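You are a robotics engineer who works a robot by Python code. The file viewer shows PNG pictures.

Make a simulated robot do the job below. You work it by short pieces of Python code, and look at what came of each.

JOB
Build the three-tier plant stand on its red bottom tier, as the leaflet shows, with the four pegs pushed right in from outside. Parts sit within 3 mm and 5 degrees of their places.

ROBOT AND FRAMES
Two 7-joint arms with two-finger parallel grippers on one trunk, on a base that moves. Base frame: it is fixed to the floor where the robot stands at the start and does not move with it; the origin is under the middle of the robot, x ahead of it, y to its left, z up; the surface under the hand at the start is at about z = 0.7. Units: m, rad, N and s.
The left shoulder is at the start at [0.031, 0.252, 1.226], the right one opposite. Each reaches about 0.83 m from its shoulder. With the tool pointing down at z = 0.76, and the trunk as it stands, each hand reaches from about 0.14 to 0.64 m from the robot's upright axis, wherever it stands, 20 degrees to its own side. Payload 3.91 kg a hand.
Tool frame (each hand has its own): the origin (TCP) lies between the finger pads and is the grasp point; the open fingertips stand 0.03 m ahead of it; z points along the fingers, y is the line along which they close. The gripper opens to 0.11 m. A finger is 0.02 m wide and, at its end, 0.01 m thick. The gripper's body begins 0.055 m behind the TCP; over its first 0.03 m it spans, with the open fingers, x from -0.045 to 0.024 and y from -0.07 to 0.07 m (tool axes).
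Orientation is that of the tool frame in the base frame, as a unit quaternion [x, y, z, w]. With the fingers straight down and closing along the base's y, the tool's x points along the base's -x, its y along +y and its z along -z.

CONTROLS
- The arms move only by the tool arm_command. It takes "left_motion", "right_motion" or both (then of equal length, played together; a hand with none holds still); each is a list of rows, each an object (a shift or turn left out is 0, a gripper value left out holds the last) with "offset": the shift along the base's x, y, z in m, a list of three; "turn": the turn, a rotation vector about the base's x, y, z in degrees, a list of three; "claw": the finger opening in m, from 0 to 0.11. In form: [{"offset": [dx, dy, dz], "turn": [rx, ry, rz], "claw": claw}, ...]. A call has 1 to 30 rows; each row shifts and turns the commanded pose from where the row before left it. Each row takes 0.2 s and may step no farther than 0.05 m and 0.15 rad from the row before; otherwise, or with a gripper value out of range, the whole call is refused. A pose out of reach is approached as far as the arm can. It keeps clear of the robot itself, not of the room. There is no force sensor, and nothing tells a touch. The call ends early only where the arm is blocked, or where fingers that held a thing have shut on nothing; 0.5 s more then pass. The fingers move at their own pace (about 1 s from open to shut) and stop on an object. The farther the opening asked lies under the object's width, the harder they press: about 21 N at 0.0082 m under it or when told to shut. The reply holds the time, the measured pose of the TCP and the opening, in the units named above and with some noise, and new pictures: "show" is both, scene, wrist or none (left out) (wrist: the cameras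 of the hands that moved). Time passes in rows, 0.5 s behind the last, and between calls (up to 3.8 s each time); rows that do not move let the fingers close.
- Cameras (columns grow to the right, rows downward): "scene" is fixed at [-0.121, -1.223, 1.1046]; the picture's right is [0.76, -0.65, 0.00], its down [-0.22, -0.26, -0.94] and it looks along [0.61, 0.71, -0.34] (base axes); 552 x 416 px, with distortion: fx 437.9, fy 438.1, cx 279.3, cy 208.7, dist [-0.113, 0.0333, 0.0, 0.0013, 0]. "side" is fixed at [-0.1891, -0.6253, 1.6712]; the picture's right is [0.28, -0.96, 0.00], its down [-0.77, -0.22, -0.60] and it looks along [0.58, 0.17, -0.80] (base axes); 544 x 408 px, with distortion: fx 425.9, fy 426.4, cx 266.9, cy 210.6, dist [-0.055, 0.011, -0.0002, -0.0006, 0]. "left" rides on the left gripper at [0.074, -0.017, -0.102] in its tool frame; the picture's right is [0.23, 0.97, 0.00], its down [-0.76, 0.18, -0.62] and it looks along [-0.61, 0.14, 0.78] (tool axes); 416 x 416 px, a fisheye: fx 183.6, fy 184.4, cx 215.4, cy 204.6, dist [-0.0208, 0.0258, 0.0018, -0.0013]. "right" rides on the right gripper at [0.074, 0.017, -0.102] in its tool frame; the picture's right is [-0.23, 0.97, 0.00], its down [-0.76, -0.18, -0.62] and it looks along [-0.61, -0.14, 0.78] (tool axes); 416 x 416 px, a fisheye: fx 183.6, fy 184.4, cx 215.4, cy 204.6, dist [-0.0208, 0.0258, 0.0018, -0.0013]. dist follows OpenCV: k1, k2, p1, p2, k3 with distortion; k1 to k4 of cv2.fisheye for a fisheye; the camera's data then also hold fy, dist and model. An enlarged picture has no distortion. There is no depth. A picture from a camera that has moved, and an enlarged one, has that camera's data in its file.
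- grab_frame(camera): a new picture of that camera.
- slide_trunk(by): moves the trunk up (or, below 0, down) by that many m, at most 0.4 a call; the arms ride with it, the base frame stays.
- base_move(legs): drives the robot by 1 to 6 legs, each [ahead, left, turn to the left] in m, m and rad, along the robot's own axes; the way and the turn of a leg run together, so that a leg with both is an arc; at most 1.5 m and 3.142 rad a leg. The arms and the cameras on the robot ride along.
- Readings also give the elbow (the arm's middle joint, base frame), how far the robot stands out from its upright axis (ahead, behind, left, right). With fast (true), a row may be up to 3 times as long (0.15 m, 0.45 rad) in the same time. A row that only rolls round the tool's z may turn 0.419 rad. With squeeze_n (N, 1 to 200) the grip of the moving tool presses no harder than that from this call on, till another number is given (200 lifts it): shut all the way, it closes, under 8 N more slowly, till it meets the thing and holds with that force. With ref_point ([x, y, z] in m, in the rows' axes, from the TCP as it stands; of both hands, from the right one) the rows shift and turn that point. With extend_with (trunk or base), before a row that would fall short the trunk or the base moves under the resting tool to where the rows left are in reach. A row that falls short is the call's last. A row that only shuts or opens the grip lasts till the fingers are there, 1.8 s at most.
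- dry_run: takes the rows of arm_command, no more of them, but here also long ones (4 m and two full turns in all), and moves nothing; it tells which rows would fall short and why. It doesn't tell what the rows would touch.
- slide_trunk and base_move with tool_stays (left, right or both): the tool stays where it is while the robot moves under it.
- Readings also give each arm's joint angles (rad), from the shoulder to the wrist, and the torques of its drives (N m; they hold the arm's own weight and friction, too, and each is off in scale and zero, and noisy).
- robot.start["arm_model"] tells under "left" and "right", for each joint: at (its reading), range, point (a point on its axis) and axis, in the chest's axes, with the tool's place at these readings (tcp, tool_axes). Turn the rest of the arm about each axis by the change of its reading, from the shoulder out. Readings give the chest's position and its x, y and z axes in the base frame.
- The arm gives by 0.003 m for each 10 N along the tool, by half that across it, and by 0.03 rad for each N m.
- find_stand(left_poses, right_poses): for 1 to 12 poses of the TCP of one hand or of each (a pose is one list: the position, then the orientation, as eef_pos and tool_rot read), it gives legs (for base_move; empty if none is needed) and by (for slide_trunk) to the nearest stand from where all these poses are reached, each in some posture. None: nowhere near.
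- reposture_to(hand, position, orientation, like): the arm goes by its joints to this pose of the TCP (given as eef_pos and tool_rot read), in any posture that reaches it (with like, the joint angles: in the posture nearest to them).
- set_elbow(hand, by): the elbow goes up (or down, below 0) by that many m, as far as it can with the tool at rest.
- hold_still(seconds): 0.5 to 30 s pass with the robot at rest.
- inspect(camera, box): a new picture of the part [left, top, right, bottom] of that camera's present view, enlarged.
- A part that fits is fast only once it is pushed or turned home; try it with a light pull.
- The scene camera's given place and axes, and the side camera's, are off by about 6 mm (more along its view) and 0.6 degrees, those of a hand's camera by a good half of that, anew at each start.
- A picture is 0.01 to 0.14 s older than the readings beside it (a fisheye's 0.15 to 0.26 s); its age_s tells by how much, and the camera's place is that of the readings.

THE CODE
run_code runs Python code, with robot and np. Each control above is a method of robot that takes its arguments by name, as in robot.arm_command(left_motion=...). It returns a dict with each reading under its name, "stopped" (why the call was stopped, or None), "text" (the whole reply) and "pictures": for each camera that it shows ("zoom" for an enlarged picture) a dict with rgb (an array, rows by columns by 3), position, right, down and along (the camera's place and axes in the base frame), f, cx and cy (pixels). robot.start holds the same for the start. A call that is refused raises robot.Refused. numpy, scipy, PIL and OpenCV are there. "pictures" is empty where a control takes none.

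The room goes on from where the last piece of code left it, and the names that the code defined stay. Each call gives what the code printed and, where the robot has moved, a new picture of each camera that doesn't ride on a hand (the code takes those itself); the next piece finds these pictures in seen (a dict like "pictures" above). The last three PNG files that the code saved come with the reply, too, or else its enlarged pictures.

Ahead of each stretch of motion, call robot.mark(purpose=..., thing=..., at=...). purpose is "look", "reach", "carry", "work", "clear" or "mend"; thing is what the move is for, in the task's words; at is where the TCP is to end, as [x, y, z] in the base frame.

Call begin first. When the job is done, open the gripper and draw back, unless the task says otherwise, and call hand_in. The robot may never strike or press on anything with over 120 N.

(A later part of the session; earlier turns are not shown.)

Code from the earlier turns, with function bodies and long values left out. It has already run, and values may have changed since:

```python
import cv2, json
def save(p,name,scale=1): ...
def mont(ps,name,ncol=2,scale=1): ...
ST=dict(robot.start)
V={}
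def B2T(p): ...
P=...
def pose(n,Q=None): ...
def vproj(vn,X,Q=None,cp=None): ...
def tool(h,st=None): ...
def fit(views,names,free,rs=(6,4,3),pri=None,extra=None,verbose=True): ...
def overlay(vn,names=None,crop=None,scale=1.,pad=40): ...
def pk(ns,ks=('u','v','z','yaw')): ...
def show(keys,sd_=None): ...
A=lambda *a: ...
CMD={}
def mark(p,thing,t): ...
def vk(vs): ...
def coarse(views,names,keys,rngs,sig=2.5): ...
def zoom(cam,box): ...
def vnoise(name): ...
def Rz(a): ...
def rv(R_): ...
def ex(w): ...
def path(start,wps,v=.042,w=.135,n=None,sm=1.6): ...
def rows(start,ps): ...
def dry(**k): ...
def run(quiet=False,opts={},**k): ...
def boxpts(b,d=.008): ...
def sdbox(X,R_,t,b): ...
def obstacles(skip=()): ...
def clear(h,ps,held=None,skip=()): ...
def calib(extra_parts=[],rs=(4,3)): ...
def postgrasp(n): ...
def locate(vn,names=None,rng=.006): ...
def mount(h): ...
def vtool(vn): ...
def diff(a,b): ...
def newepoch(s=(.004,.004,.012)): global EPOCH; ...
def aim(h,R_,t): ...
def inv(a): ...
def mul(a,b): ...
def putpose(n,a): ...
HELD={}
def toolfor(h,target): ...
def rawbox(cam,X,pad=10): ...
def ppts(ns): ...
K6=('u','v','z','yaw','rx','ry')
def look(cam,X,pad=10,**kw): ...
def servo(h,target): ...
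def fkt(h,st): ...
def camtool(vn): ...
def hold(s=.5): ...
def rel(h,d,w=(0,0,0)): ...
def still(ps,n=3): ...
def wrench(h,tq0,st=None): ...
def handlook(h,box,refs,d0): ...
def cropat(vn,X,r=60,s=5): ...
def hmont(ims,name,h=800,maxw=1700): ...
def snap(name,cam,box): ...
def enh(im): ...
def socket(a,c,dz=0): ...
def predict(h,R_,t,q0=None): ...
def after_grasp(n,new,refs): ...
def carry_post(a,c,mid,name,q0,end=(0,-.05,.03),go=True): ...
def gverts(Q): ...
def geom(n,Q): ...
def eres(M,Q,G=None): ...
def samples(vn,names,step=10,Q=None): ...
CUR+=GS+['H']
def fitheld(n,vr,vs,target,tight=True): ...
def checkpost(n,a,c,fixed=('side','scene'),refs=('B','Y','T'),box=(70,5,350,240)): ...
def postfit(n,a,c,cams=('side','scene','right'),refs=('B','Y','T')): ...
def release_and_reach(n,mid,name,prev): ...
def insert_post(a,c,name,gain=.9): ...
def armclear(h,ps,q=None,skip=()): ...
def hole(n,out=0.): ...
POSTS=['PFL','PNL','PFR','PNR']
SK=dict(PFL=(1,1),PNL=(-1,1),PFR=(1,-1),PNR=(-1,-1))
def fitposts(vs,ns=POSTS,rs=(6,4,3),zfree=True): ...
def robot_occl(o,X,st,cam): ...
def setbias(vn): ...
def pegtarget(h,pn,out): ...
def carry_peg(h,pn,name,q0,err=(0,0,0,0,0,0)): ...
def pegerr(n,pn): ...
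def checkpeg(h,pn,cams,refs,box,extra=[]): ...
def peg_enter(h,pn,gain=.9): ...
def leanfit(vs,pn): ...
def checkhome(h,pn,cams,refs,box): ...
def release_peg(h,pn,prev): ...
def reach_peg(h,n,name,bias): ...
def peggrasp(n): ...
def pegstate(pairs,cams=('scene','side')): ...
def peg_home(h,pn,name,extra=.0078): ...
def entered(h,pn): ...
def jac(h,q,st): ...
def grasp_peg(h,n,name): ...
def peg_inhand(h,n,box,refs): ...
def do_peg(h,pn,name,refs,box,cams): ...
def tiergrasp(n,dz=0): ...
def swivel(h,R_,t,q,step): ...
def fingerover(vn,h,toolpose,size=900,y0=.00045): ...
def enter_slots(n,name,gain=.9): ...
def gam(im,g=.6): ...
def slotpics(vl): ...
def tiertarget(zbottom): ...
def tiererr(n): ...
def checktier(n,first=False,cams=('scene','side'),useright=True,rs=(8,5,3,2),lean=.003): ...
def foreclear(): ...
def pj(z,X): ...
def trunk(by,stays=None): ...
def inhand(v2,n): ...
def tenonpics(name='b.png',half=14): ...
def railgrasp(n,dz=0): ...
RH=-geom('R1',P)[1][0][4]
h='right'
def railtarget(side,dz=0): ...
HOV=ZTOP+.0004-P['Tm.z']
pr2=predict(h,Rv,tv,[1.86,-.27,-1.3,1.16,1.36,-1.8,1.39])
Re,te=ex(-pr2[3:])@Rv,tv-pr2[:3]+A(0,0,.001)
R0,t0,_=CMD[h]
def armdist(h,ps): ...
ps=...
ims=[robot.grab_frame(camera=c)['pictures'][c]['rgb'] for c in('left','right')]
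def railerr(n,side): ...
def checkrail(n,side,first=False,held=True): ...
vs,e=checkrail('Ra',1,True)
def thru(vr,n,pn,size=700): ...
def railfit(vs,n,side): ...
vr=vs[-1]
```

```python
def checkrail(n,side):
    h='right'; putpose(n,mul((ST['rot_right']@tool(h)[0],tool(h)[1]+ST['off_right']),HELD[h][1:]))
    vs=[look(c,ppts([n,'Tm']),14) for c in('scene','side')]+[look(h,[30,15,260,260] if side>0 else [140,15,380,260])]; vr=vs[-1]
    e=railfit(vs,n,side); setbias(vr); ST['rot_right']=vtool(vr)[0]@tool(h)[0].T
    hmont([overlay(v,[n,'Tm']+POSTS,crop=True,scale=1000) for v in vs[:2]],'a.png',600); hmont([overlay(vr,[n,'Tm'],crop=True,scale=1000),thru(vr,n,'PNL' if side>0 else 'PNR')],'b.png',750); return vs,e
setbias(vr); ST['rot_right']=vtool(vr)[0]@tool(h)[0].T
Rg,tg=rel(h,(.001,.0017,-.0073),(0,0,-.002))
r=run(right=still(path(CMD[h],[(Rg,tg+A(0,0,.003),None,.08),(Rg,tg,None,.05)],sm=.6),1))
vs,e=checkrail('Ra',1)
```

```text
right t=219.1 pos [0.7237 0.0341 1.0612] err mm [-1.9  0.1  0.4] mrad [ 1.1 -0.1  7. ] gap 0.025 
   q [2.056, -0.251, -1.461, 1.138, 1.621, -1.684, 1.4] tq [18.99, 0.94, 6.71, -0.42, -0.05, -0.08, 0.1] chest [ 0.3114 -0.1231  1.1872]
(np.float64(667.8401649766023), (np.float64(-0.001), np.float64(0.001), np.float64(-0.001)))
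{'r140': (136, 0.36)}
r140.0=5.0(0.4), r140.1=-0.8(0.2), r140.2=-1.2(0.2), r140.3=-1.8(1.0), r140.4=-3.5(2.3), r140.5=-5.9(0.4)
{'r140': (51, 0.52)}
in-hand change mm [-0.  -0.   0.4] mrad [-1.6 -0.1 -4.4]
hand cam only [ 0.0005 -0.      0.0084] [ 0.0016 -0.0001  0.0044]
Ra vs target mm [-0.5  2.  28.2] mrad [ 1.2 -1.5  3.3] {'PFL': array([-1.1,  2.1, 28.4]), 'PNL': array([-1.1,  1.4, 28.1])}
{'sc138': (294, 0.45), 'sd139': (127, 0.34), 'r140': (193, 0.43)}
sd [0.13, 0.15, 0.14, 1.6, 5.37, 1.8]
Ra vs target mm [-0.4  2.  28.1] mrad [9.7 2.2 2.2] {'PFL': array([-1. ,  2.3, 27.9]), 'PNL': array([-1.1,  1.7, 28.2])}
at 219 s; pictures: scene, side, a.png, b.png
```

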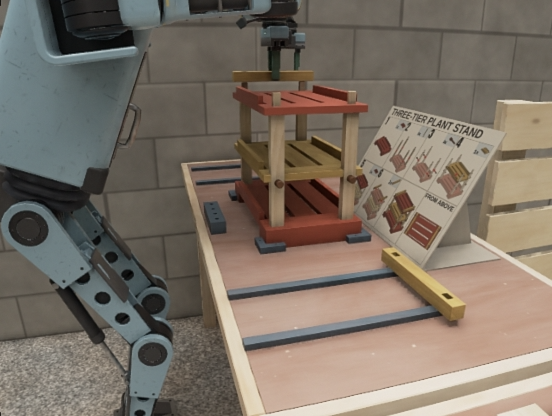

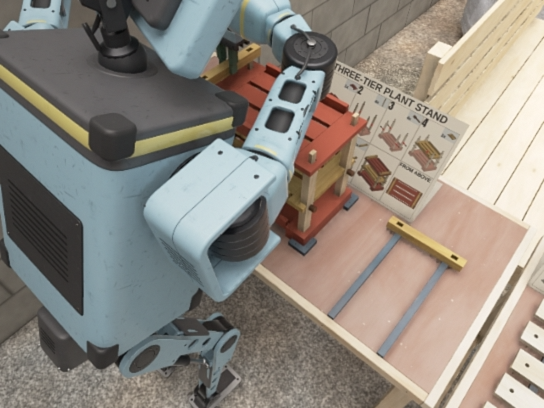

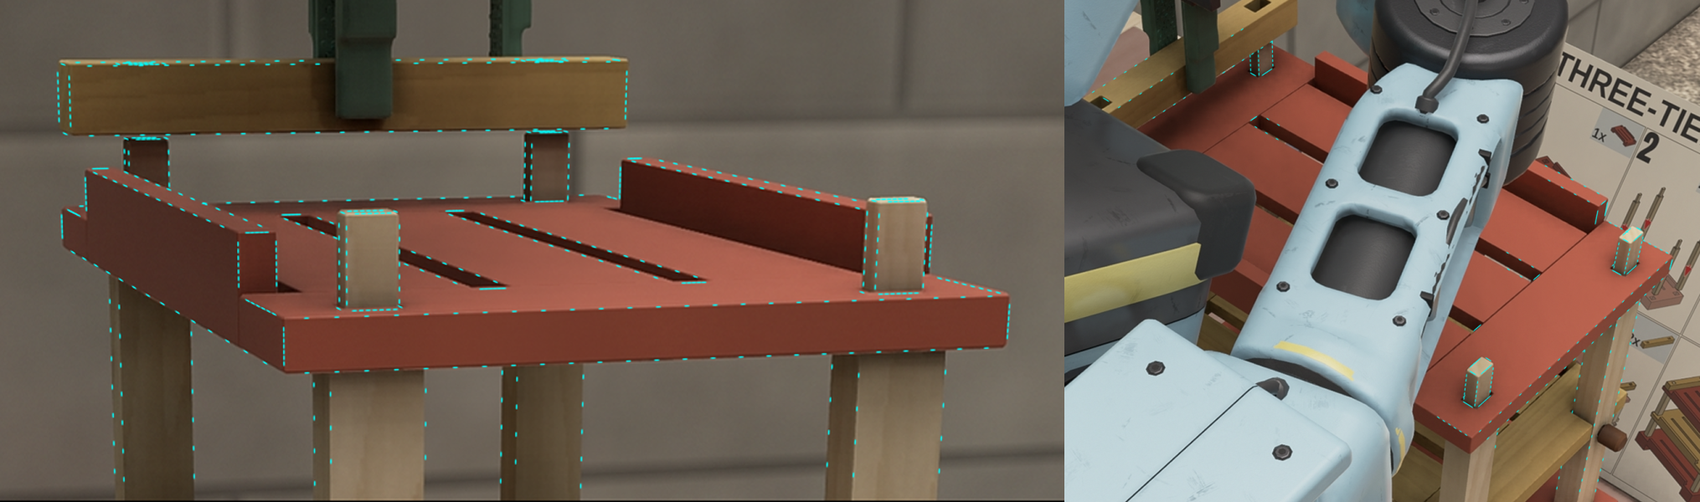

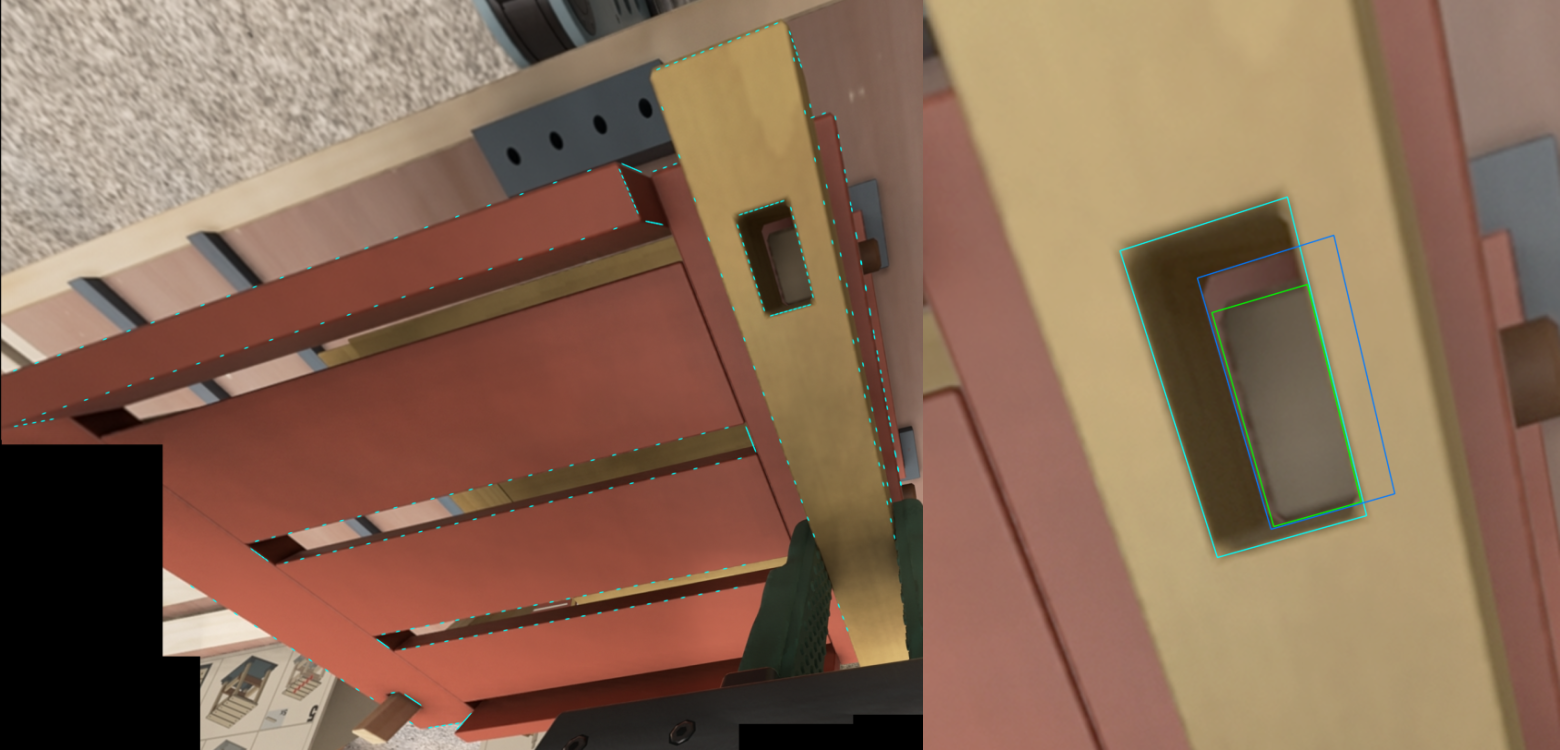

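```python
Rg,tg=rel(h,(.0006,-.0008,0),(0,0,-.002))
r=run(right=[(Rg,tg,0.)]*2)
vs,e=checkrail('Ra',1)
```

```text
right t=219.5 pos [0.725  0.0318 1.0602] err mm [-1.2 -1.3 -0.6] mrad [ 1.1 -0.1  9. ] gap 0.025 
   q [2.054, -0.246, -1.459, 1.14, 1.62, -1.684, 1.4] tq [18.49, 1.22, 6.95, 0.29, 0.01, 0.0, 0.12] chest [ 0.3114 -0.1231  1.1872]
(np.float64(661.647420628955), (np.float64(-0.002), np.float64(0.001), np.float64(0.001)))
{'r143': (137, 0.41)}
r143.0=5.8(0.4), r143.1=-0.1(0.2), r143.2=-1.0(0.2), r143.3=-0.7(1.0), r143.4=-2.6(2.2), r143.5=-5.4(0.4)
{'r143': (51, 0.49)}
in-hand change mm [-0.   0.   0.6] mrad [ 0.  -1.7 -4.1]
hand cam only [0.0005 0.     0.0082] [-0.     -0.0017  0.0041]
Ra vs target mm [ 0.   1.7 28.5] mrad [ 2.6 -2.5  3.3] {'PFL': array([-0.5,  1.9, 28.7]), 'PNL': array([-0.5,  1.1, 28.3])}
{'sc141': (293, 0.43), 'sd142': (128, 0.38), 'r143': (192, 0.47)}
sd [0.14, 0.16, 0.14, 1.65, 5.74, 1.76]
Ra vs target mm [ 0.   1.5 27.8] mrad [8.5 3.7 0.9] {'PFL': array([-0.7,  1.6, 27.5]), 'PNL': array([-0.7,  1.3, 28.1])}
at 220 s; pictures: scene, side, a.png, b.png
```

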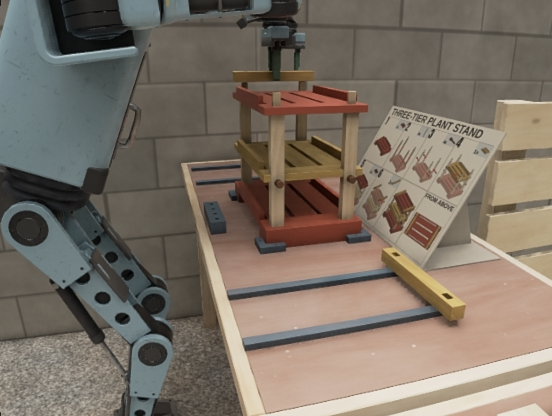

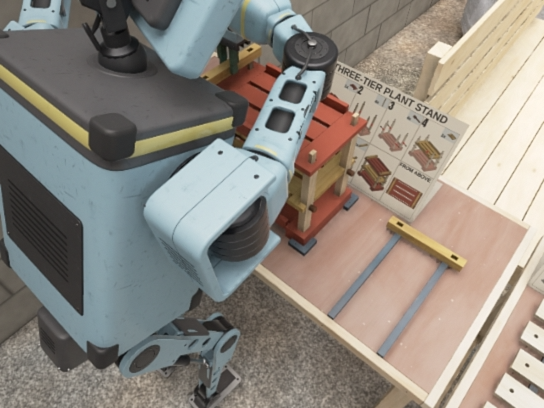

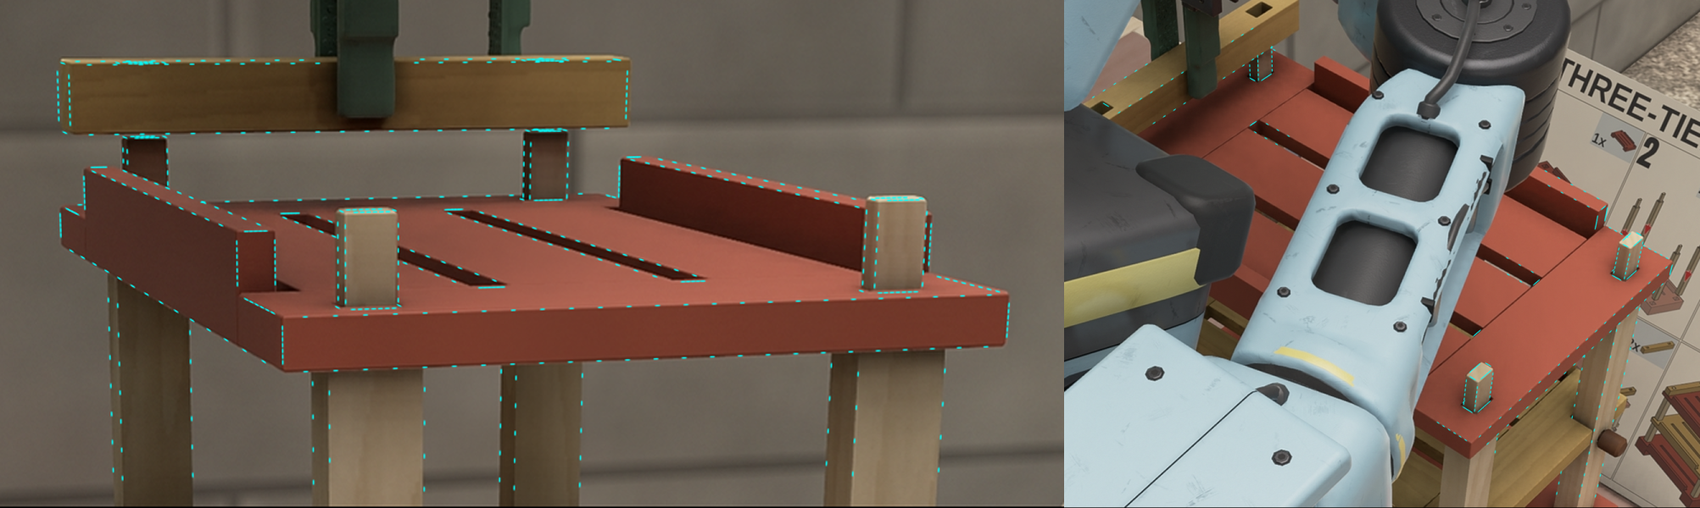

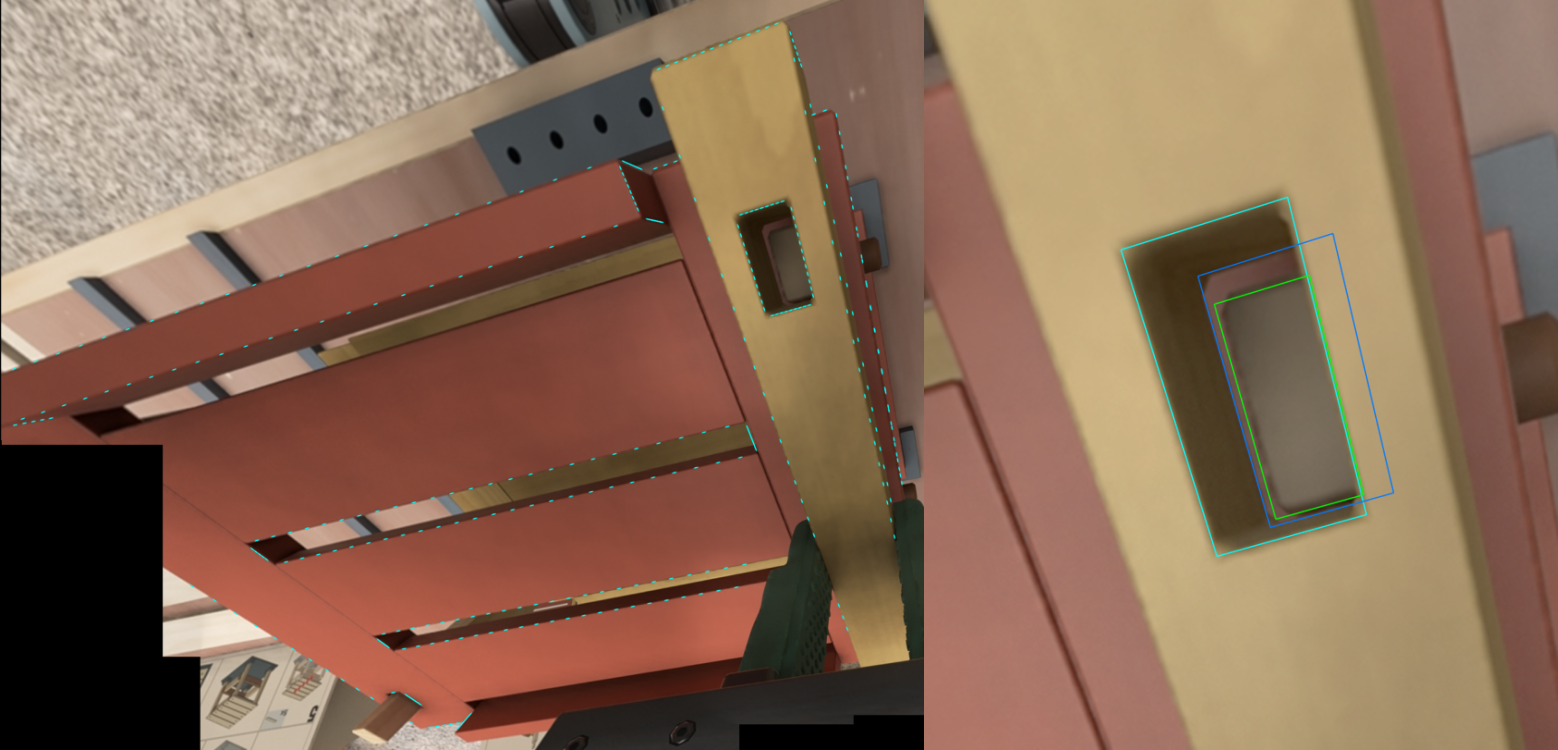

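```python
e0=A(-.0012,-.0008,0); tq=list(ST[h+'_joint torques'])
Rg,tg=rel(h,(.0002,-.0007,0),(0,0,-.002))
r=run(right=[(Rg,tg+A(0,0,-z),0.) for z in(0,.001,.0025,.0045,.007)]); lag=tool(h)[1]-CMD[h][1]-e0; print('lag',lag*1000,wrench(h,tq))
if lag[2]<.002 and wrench(h,tq)[0][2]>-5:
    r=run(right=still(path(CMD[h],[(Rg,tg+A(0,0,-.025),None,.12),(Rg,tg+A(0,0,-.032),None,.07)],sm=.8),1)); print('lag',(tool(h)[1]-CMD[h][1]-e0)*1000,wrench(h,tq))
vs,e=checkrail('Ra',1)
```

```text
right t=220.8 pos [0.7249 0.0317 1.0528] err mm [-1.4 -0.8 -1. ] mrad [3.1 0.3 2.8] gap 0.025 
   q [2.051, -0.239, -1.487, 1.155, 1.63, -1.658, 1.412] tq [18.69, 1.15, 6.66, -0.1, -0.03, -0.21, 0.19] chest [ 0.3104 -0.1239  1.1893]
lag [-0.2312  0.0333 -0.9995] (array([1.7, 2.1, 0.3]), array([-0.61,  0.31, -0.07]))
right t=222.5 pos [0.7249 0.0338 1.0329] err mm [-1.4  1.3  4.1] mrad [ 1.5 -2.1  2.8] gap 0.025 
   q [2.014, -0.239, -1.508, 1.159, 1.602, -1.634, 1.414] tq [15.12, 0.23, 4.21, -0.14, 0.08, -0.2, 0.16] chest [ 0.3102 -0.1244  1.1877]
lag [-0.2258  2.1356  4.1005] (array([ 2.9,  5.1, -8.1]), array([-1.15,  0.65, -0.04]))
(np.float64(633.8612409818563), (np.float64(0.0), np.float64(-0.002), np.float64(0.001)))
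{'r146': (127, 0.39)}
r146.0=7.0(0.2), r146.1=-1.8(0.1), r146.2=0.3(0.2), r146.3=1.5(0.9), r146.4=-3.9(1.6), r146.5=-6.0(0.3)
{'r146': (60, 0.36)}
in-hand change mm [0.  0.  0.8] mrad [11.1 -4.  -4.5]
hand cam only [0.0005 0.     0.008 ] [-0.0112 -0.0038  0.0045]
Ra vs target mm [0.6 0.1 1.4] mrad [15.5 -8.6 -4.1] {'PFL': array([0.3, 0. , 2.1]), 'PNL': array([0.3, 0.4, 0.8])}
{'sc144': (271, 0.46), 'sd145': (113, 0.41), 'r146': (183, 0.32)}
sd [0.07, 0.13, 0.14, 1.37, 4.6, 1.82]
Ra vs target mm [ 0.7 -0.1  0.7] mrad [20.  -1.7 -5.5] {'PFL': array([ 0.2, -0.2,  0.8]), 'PNL': array([0.1, 0.5, 0.6])}
at 223 s; pictures: scene, side, a.png, b.png
```

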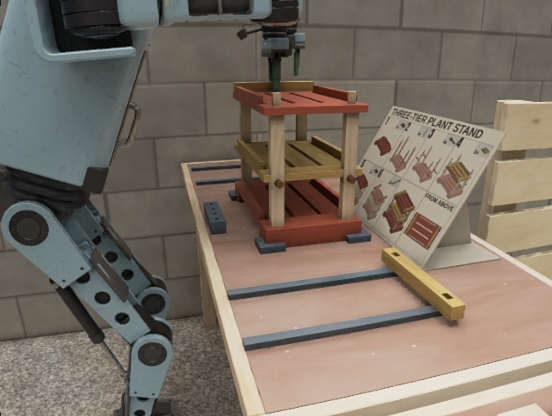

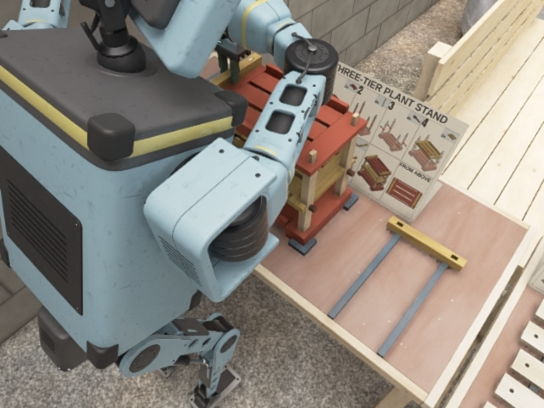

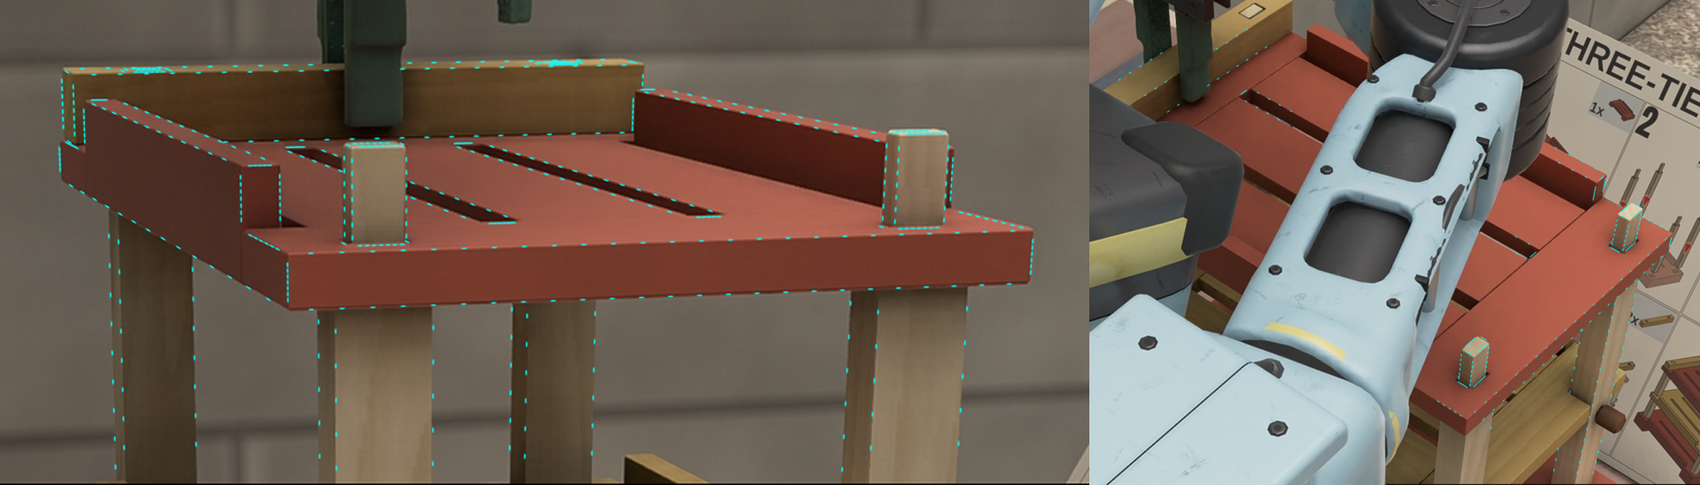

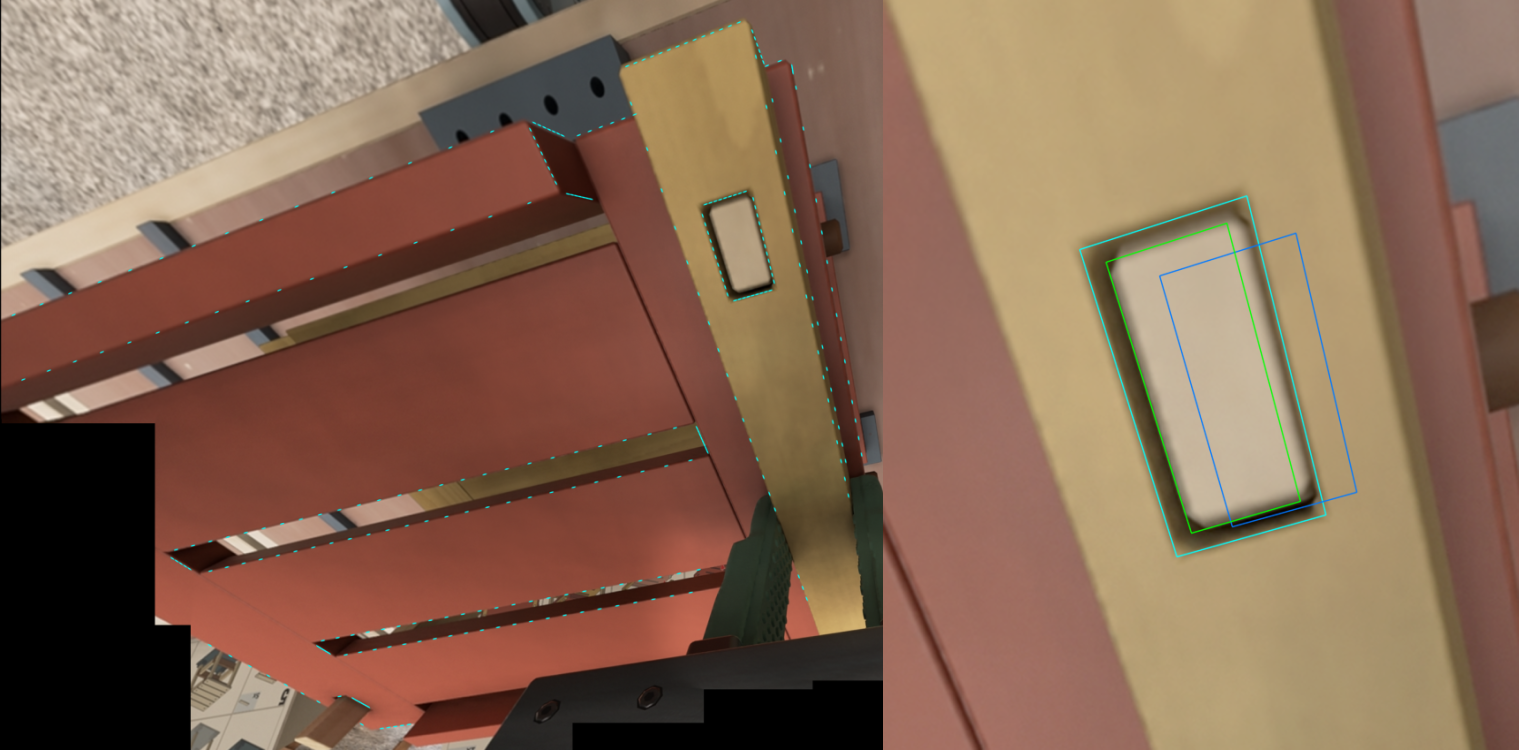

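```python
mark('work','first yellow rail',CMD[h][1]+A(0,0,.004))
zb=[zoom('scene',rawbox('scene',pose('Ra')[1]+A(.03,0,-.015),30))['rgb']]
R0,t0,_=CMD[h]
r=run(right=[(R0,t0+A(0,0,-.002),0.),(R0,t0+A(0,0,-.004),0.)]); print(wrench(h,tq))
zb.append(zoom('scene',rawbox('scene',pose('Ra')[1]+A(.03,0,-.015),30))['rgb']); mont([gam(z) for z in zb],'a.png',scale=1.6)
```

```text
right t=223.2 pos [0.7248 0.034  1.0327] err mm [-1.6  1.6  7.9] mrad [ 1.5 -2.1  2.8] gap 0.025 
   q [2.012, -0.239, -1.508, 1.157, 1.6, -1.634, 1.412] tq [10.82, -0.17, 1.82, 0.36, -0.08, 0.01, 0.3] chest [ 0.3098 -0.1245  1.1877]
(array([  0.5,   3.4, -17.9]), array([-0.61,  0.05, -0.18]))
at 223 s; pictures: scene, side, a.png
```

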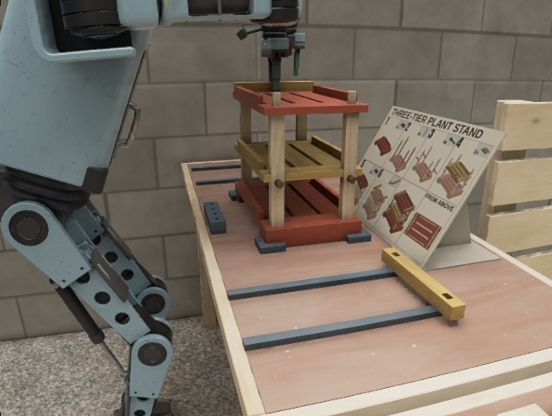

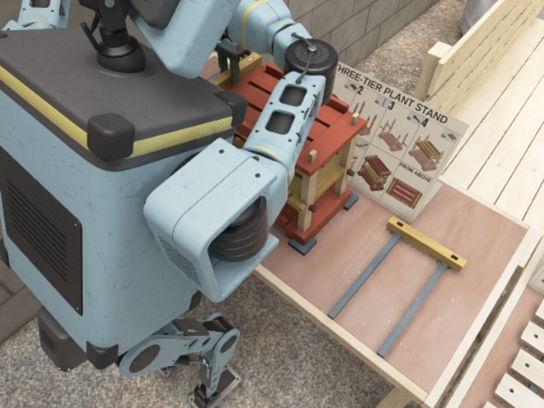

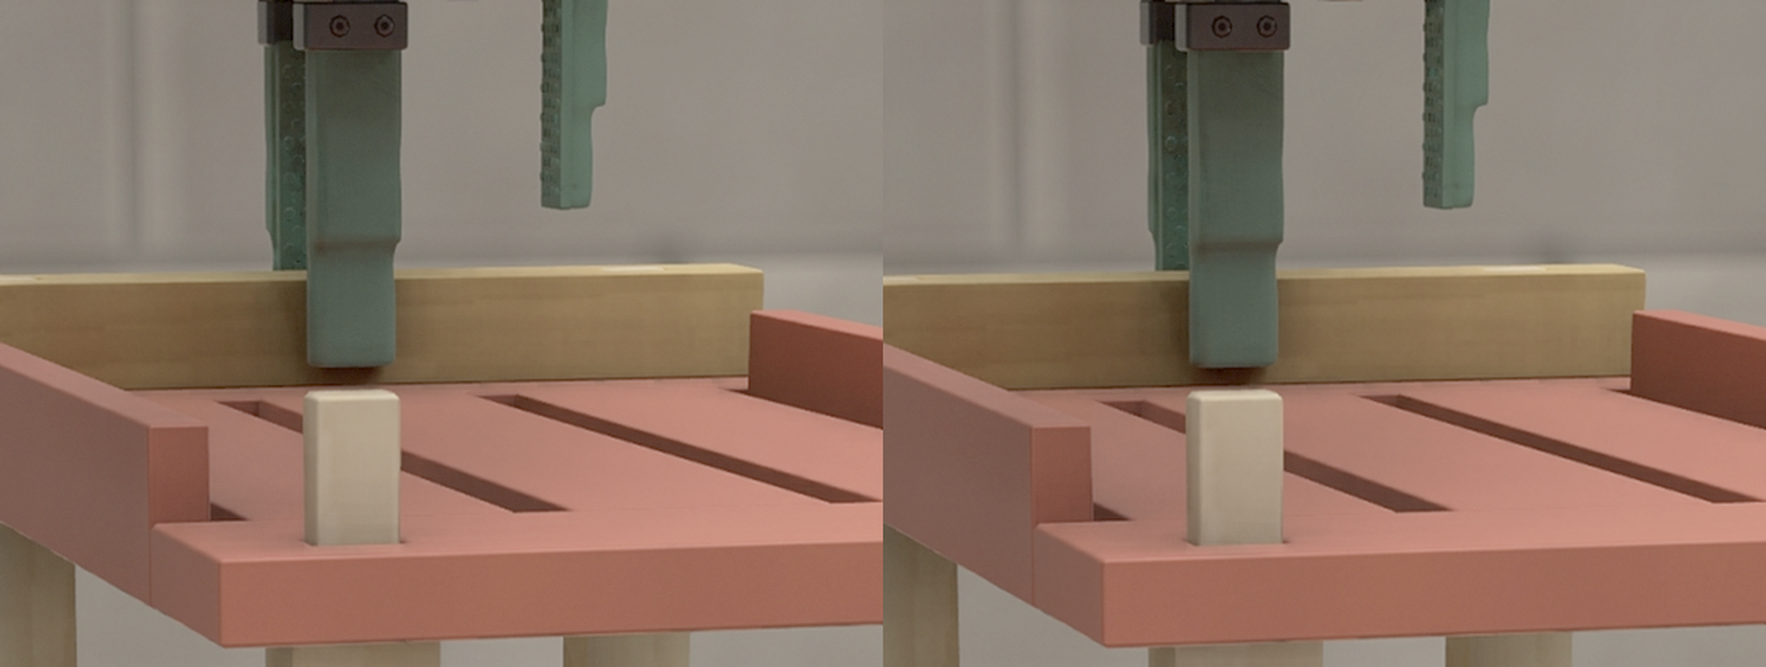

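```python
R0,t0,_=CMD[h]; t1=t0+A(0,0,.007); HELD.pop(h)
mark('clear','first yellow rail',A(t1[0],t1[1],1.09))
r=run(right=[(R0,t1,0.),(R0,t1,.046)]); assert ST['right_finger_gap']>.04
Rp,tp=railgrasp('R2',.045); pr=predict('right',Rp,tp,[1.2,.7,-1.0,1.0,1.2,-1.3,1.7]); Rp,tp=ex(-pr[3:]+A(.002,0,-.006))@Rp,tp-pr[:3]
ps=path(CMD[h],[(None,A(t1[0],t1[1]-.003,1.098),None,.6),(None,A(.76,-.43,1.098),None),(Rp,tp+A(0,0,.035),None),(Rp,tp,None,.6)],sm=2,n=29)
print(clear(h,ps)); print(armdist(h,ps)[:,0].min()); armclear(h,ps); d_=dry(right=ps); print(d_)
assert 'every row' in d_
mark('reach','second yellow rail',tp-A(0,0,.045))
r=run(right=still(ps,1)); print(B2T(ST['right_elbow']))
vr=handlook('right',[90,10,330,290],['R2'],pr[:3]); print('to grasp',diff(vtool(vr),railgrasp('R2')))
save(overlay(vr,['R2'],crop=True,scale=800),'a.png')
```

```text
right t=224.1 pos [0.7251 0.0306 1.0319] err mm [-1.3 -1.8  0.1] mrad [ 2.  -4.   4.7] gap 0.0464 
   q [2.011, -0.234, -1.506, 1.171, 1.599, -1.634, 1.419] tq [17.91, 0.58, 6.56, 0.04, 0.06, -0.07, 0.1] chest [ 0.3113 -0.1228  1.188 ]
predicted vis-read [ 2.2 -2.3 -0.8  0.3  0.4 -7.1] q [ 1.27  0.84 -1.    1.15  1.16 -1.42  1.79] rms 0.77
fing-Ra 9@0, fing-Tm 11@0 /29 rows
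0.17994198493840743
  q end [ 1.54  0.91 -1.51  1.17  1.44 -1.23  1.85] min [ 1.54 -0.24 -1.51  1.14  1.44 -1.83  0.89] max [ 2.11  1.05 -1.35  1.83  1.71 -1.23  1.87] elbow [ 0.54 -0.62  1.09] 
every row is in reach
right t=230.2 pos [ 0.8278 -0.5628  0.7927] err mm [ 0.5  1.  -0.2] mrad [-2.7 -1.3  4.6] gap 0.0464 
   q [1.55, 0.902, -1.518, 1.169, 1.438, -1.223, 1.848] tq [17.95, 4.06, 6.41, 1.42, -0.05, 0.01, 0.23] chest [ 0.3116 -0.1229  1.1875]
[ 0.5431 -0.6187  1.0917]
{'r147': (78, 0.53)}
r147.0=-0.2(1.2), r147.1=-2.5(0.7), r147.2=3.4(0.4), r147.3=-0.2(3.8), r147.4=-14.1(7.7), r147.5=-4.8(1.1)
vis-read mm [ 1.9 -3.3  2.1] mrad [  2.2 -13.3  -5.7] vis-cmd mm [ 2.4 -2.3  1.9] mrad [ -0.6 -14.6  -1.2]
to grasp mm [ 0.2 -0.  47.7] mrad [  1.1 -15.   -0. ]
at 230 s; pictures: scene, side, a.png
```

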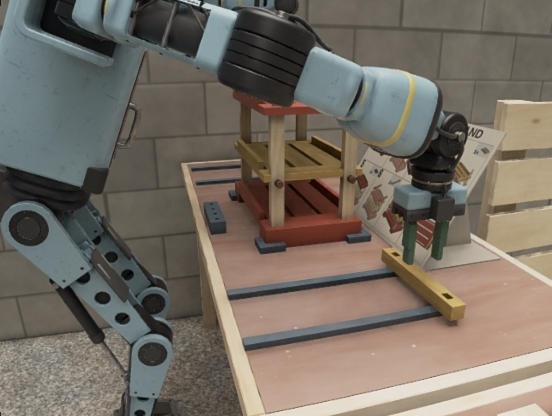

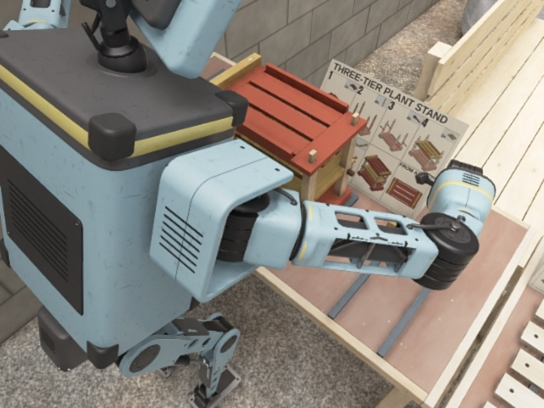

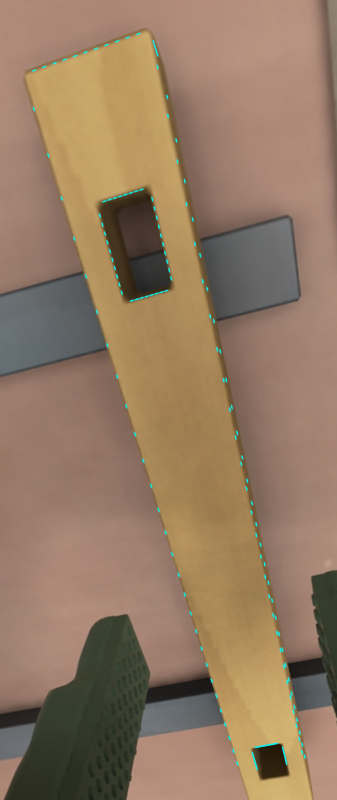

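```python
Rg,tg=rel(h,(0,0,-.0445),(.001,0,0))
r=run(right=path(CMD[h],[(Rg,tg,None,.45)],sm=1.2)+[(Rg,tg,0.)]); assert .023<ST['right_finger_gap']<.027
putpose('Rb',pose('R2')); CUR.remove('R2'); CUR.append('Rb'); HELD[h]=('Rb',np.diag([1.,-1,-1]),A(0,0,.009))
vr=look(h,[90,10,330,290]); hh=inhand(vr,'Rb'); print(hh[2],rv(hh[1]@np.diag([1,-1,-1]))); HELD[h]=('Rb',np.diag([1.,-1,-1]),A(hh[2][0],0,hh[2][2]))
Rv,tv=toolfor(h,railtarget(-1,HOV+.007)); pr2=predict(h,Rv,tv,[1.9,.68,-1.35,1.8,1.7,-1.8,1.18])
Re,te=ex(-pr2[3:]+A(0,0,-.005))@Rv,tv-pr2[:3]+A(0,0,.001); print(te)
R0,t0,_=CMD[h]
ps=path(CMD[h],[(None,t0+A(0,0,.04),None,.6),(Re,A(.74,-.44,1.09),None),(Re,te+A(0,-.015,.02),None,.8),(Re,te,None,.25)],sm=2.5)
print(clear(h,ps,HELD[h],skip=('Rb',))); armclear(h,ps); d_=dry(right=ps); print(d_); assert 'every row' in d_ and abs(hh[2][0])<.004
```

```text
right t=232.1 pos [ 0.8272 -0.5644  0.7482] err mm [-0.1 -0.6 -0.2] mrad [-1.  -0.7  6.2] gap 0.0252 
   q [1.47, 0.84, -1.508, 1.052, 1.431, -1.147, 1.796] tq [18.1, 4.77, 5.79, 0.81, 0.01, -0.11, 0.19] chest [ 0.3116 -0.1229  1.1875]
{'r148': (59, 0.47)}
in-hand change mm [-0.1  1.6  0.4] mrad [-6.8 -8.9 -3.2]
[ 0.0016 -0.      0.0086] [-0.0088 -0.0069  0.0031]
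predicted vis-read [ 4.1 -1.7 -1.  -2.5 -0.2 -7.8] q [ 1.95  0.72 -1.33  1.94  1.65 -1.79  1.24] rms 0.77
[ 0.7252 -0.2977  1.0668]
held-PNR 10@21, held-PFR 10@21, held-table 20@0, fing-table 24@0 /22 rows
  q end [ 2.    0.73 -1.38  1.95  1.68 -1.76  1.25] min [ 1.48  0.73 -1.51  1.07  1.42 -1.82  0.93] max [ 2.02  1.08 -1.34  1.95  1.71 -1.16  1.85] elbow [ 0.6  -0.57  1.2 ] 
every row is in reach
at 232 s; pictures: scene, side, 1657_zoom.png, 1658_zoom.png, 1659_zoom.png
```

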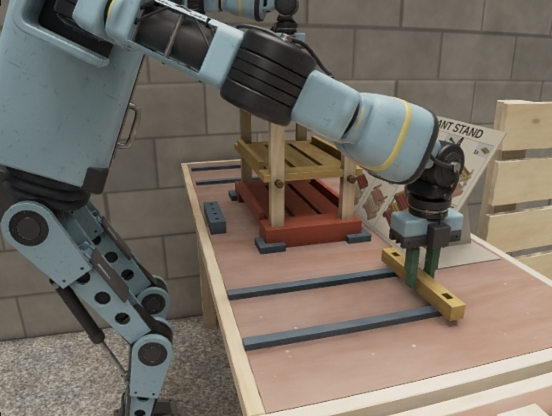

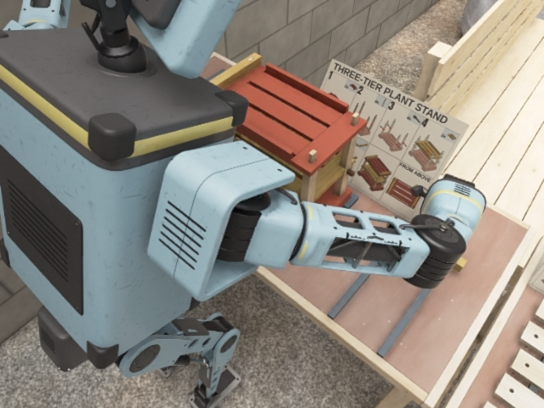

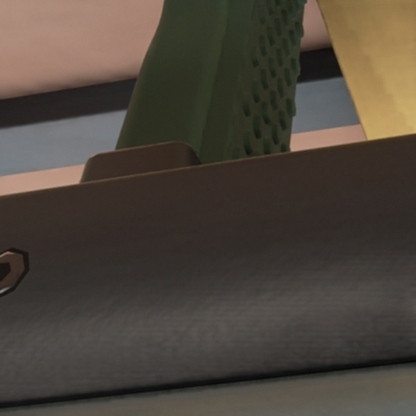

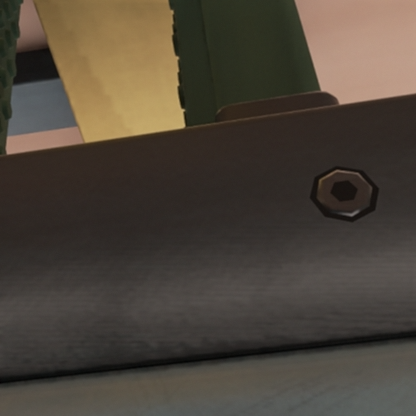

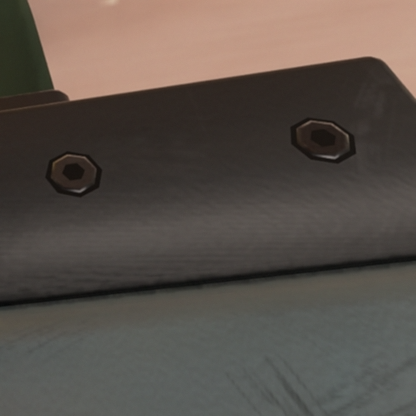

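```python
mark('carry','second yellow rail',te-A(0,0,.035))
ps=path(CMD[h],[(None,t0+A(0,0,.04),None,.6),(Re,A(.74,-.44,1.09),None),(Re,te+A(0,0,.022),None,.8),(Re,te,None,.15)],sm=2.2)
r=run(right=still(ps,1))
ST['off_right']=pr2[:3].copy(); ST['rot_right']=ex(pr2[3:])
vs,e=checkrail('Rb',-1)
```

```text
right t=237.2 pos [ 0.7247 -0.2983  1.0681] err mm [-0.5 -0.7  1.3] mrad [-1.   2.2  3.7] gap 0.0252 
   q [2.002, 0.73, -1.386, 1.953, 1.684, -1.756, 1.248] tq [17.66, -0.01, 7.62, -0.26, 0.04, -0.06, 0.15] chest [ 0.3111 -0.1226  1.1869]
(np.float64(575.8378130853667), (np.float64(-0.001), np.float64(0.002), np.float64(0.002)))
{'r151': (94, 0.33)}
r151.0=2.5(0.4), r151.1=-0.5(0.3), r151.2=0.5(0.2), r151.3=-1.7(1.5), r151.4=-3.7(2.4), r151.5=-4.7(0.5)
{'r151': (61, 0.42)}
in-hand change mm [0.1 0.1 0.7] mrad [ 8.3 -3.  -2.4]
hand cam only [0.0016 0.0001 0.0079] [-0.0084 -0.0029  0.0024]
Rb vs target mm [-0.7  0.4 35.5] mrad [ 8.2 -4.1 -1.5] {'PFR': array([-1. ,  0.6, 35.8]), 'PNR': array([-0.3,  0.2, 35.1])}
{'sc149': (273, 0.47), 'sd150': (156, 0.18), 'r151': (154, 0.3)}
sd [0.1, 0.13, 0.11, 1.29, 3.93, 1.38]
Rb vs target mm [-0.7 -1.1 34.9] mrad [12.4  0.2 -1.9] {'PFR': array([-1.1, -0.8, 34.9]), 'PNR': array([-0.4, -1.2, 34.9])}
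at 237 s; pictures: scene, side, a.png, b.png
```

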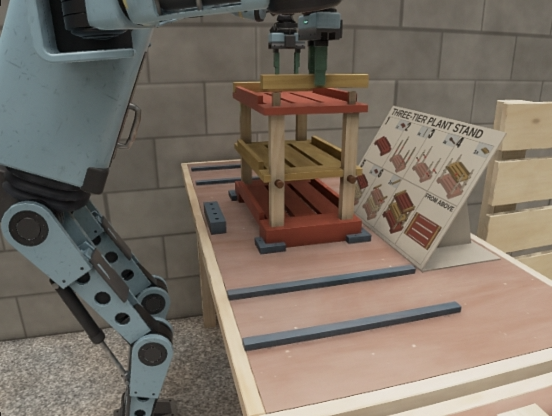

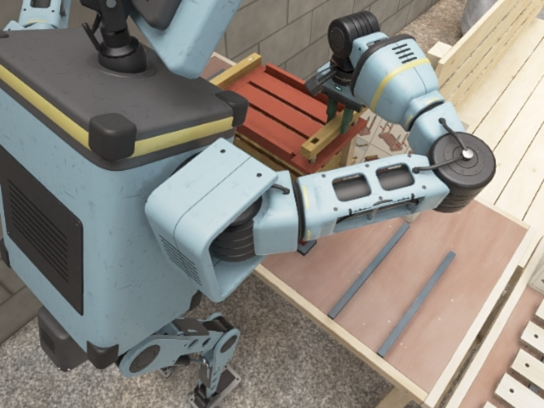

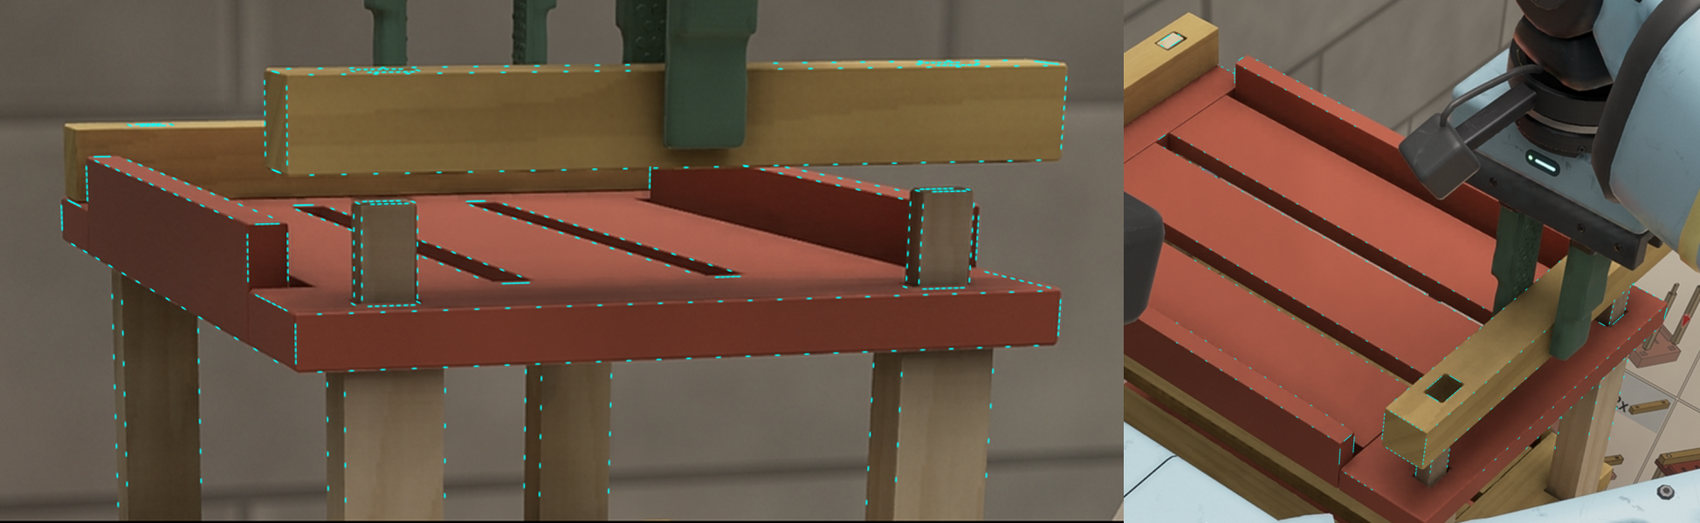

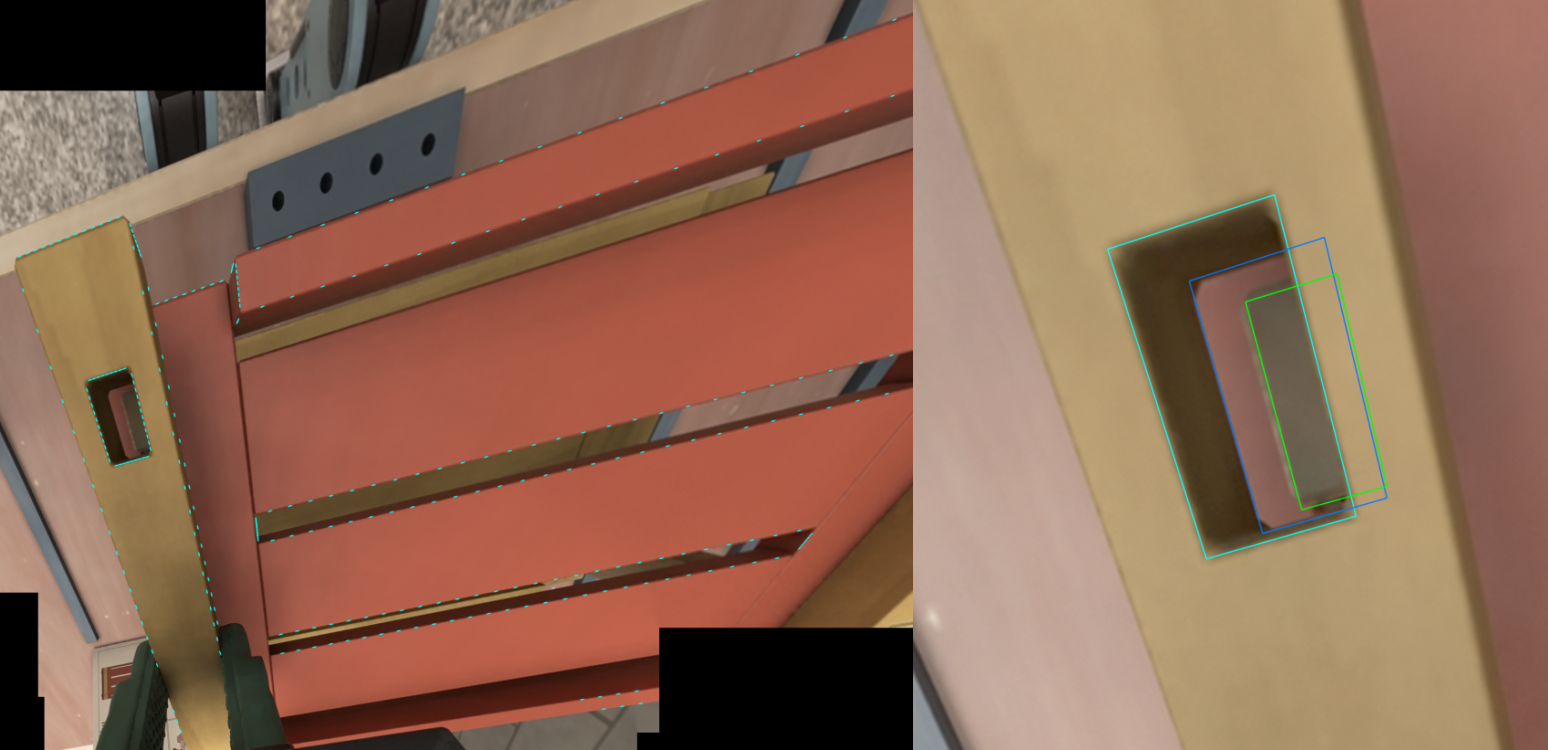

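```python
e0=A(-.0005,-.0005,.0005); tq=list(ST[h+'_joint torques'])
Rg,tg=rel(h,(.0003,.0003,0))
r=run(right=[(Rg,tg+A(0,0,-z),0.) for z in(.002,.005,.0075,.0095,.012,.0145)]); lag=tool(h)[1]-CMD[h][1]-e0; print('lag',lag*1000,wrench(h,tq))
if lag[2]<.0025 and wrench(h,tq)[0][2]>-5:
    r=run(right=path(CMD[h],[(Rg,tg+A(0,0,-.033),None,.12),(Rg,tg+A(0,0,-.040),None,.06)],sm=.8)); print('lag',(tool(h)[1]-CMD[h][1]-e0)*1000,wrench(h,tq))
vs,e=checkrail('Rb',-1)
```

```text
right t=238.9 pos [ 0.7252 -0.2974  1.0532] err mm [-0.3 -0.1  0.9] mrad [-1.   2.2  3.7] gap 0.0252 
   q [1.976, 0.733, -1.398, 1.962, 1.656, -1.737, 1.248] tq [17.22, -0.2, 7.77, -0.03, -0.14, -0.08, 0.15] chest [ 0.3111 -0.1225  1.1869]
lag [0.1553 0.4015 0.3551] (array([-0.6,  0.2, -0.4]), array([-0.1 , -0.27,  0.  ]))
right t=240.7 pos [ 0.7248 -0.2966  1.0331] err mm [-0.7  0.7  6.3] mrad [-0.6  0.2  3.7] gap 0.0252 
   q [1.937, 0.738, -1.412, 1.97, 1.614, -1.709, 1.244] tq [10.3, -0.89, 2.12, 0.2, -0.11, 0.1, 0.09] chest [ 0.31   -0.124   1.1879]
lag [-0.2279  1.2158  5.7551] (array([  0.1,   2. , -18.1]), array([-0.28, -0.17,  0.06]))
(np.float64(426.001326687508), (np.float64(0.0), np.float64(0.0), np.float64(0.002)))
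{'r154': (79, 0.22)}
r154.0=3.3(0.4), r154.1=-1.8(0.2), r154.2=-1.1(0.2), r154.3=0.7(1.6), r154.4=-3.6(2.7), r154.5=-5.2(0.8)
{'r154': (50, 0.25)}
in-hand change mm [0.1 0.1 0.5] mrad [-2.  -2.4 -2.3]
hand cam only [0.0016 0.0001 0.008 ] [ 0.0019 -0.0024  0.0023]
Rb vs target mm [-0.4 -0.4  1.5] mrad [-0.6 -3.9 -1.3] {'PFR': array([-0.7, -0.4,  1.8]), 'PNR': array([-0. , -0.8,  1.2])}
{'sc152': (210, 0.44), 'sd153': (140, 0.32), 'r154': (151, 0.41)}
sd [0.07, 0.12, 0.11, 1.34, 5.05, 1.41]
Rb vs target mm [-0.4 -0.6  0.8] mrad [ 8.4  1.1 -3. ] {'PFR': array([-0.8, -0.5,  0.7]), 'PNR': array([-0.1, -0.6,  0.9])}
at 241 s; pictures: scene, side, a.png, b.png
```

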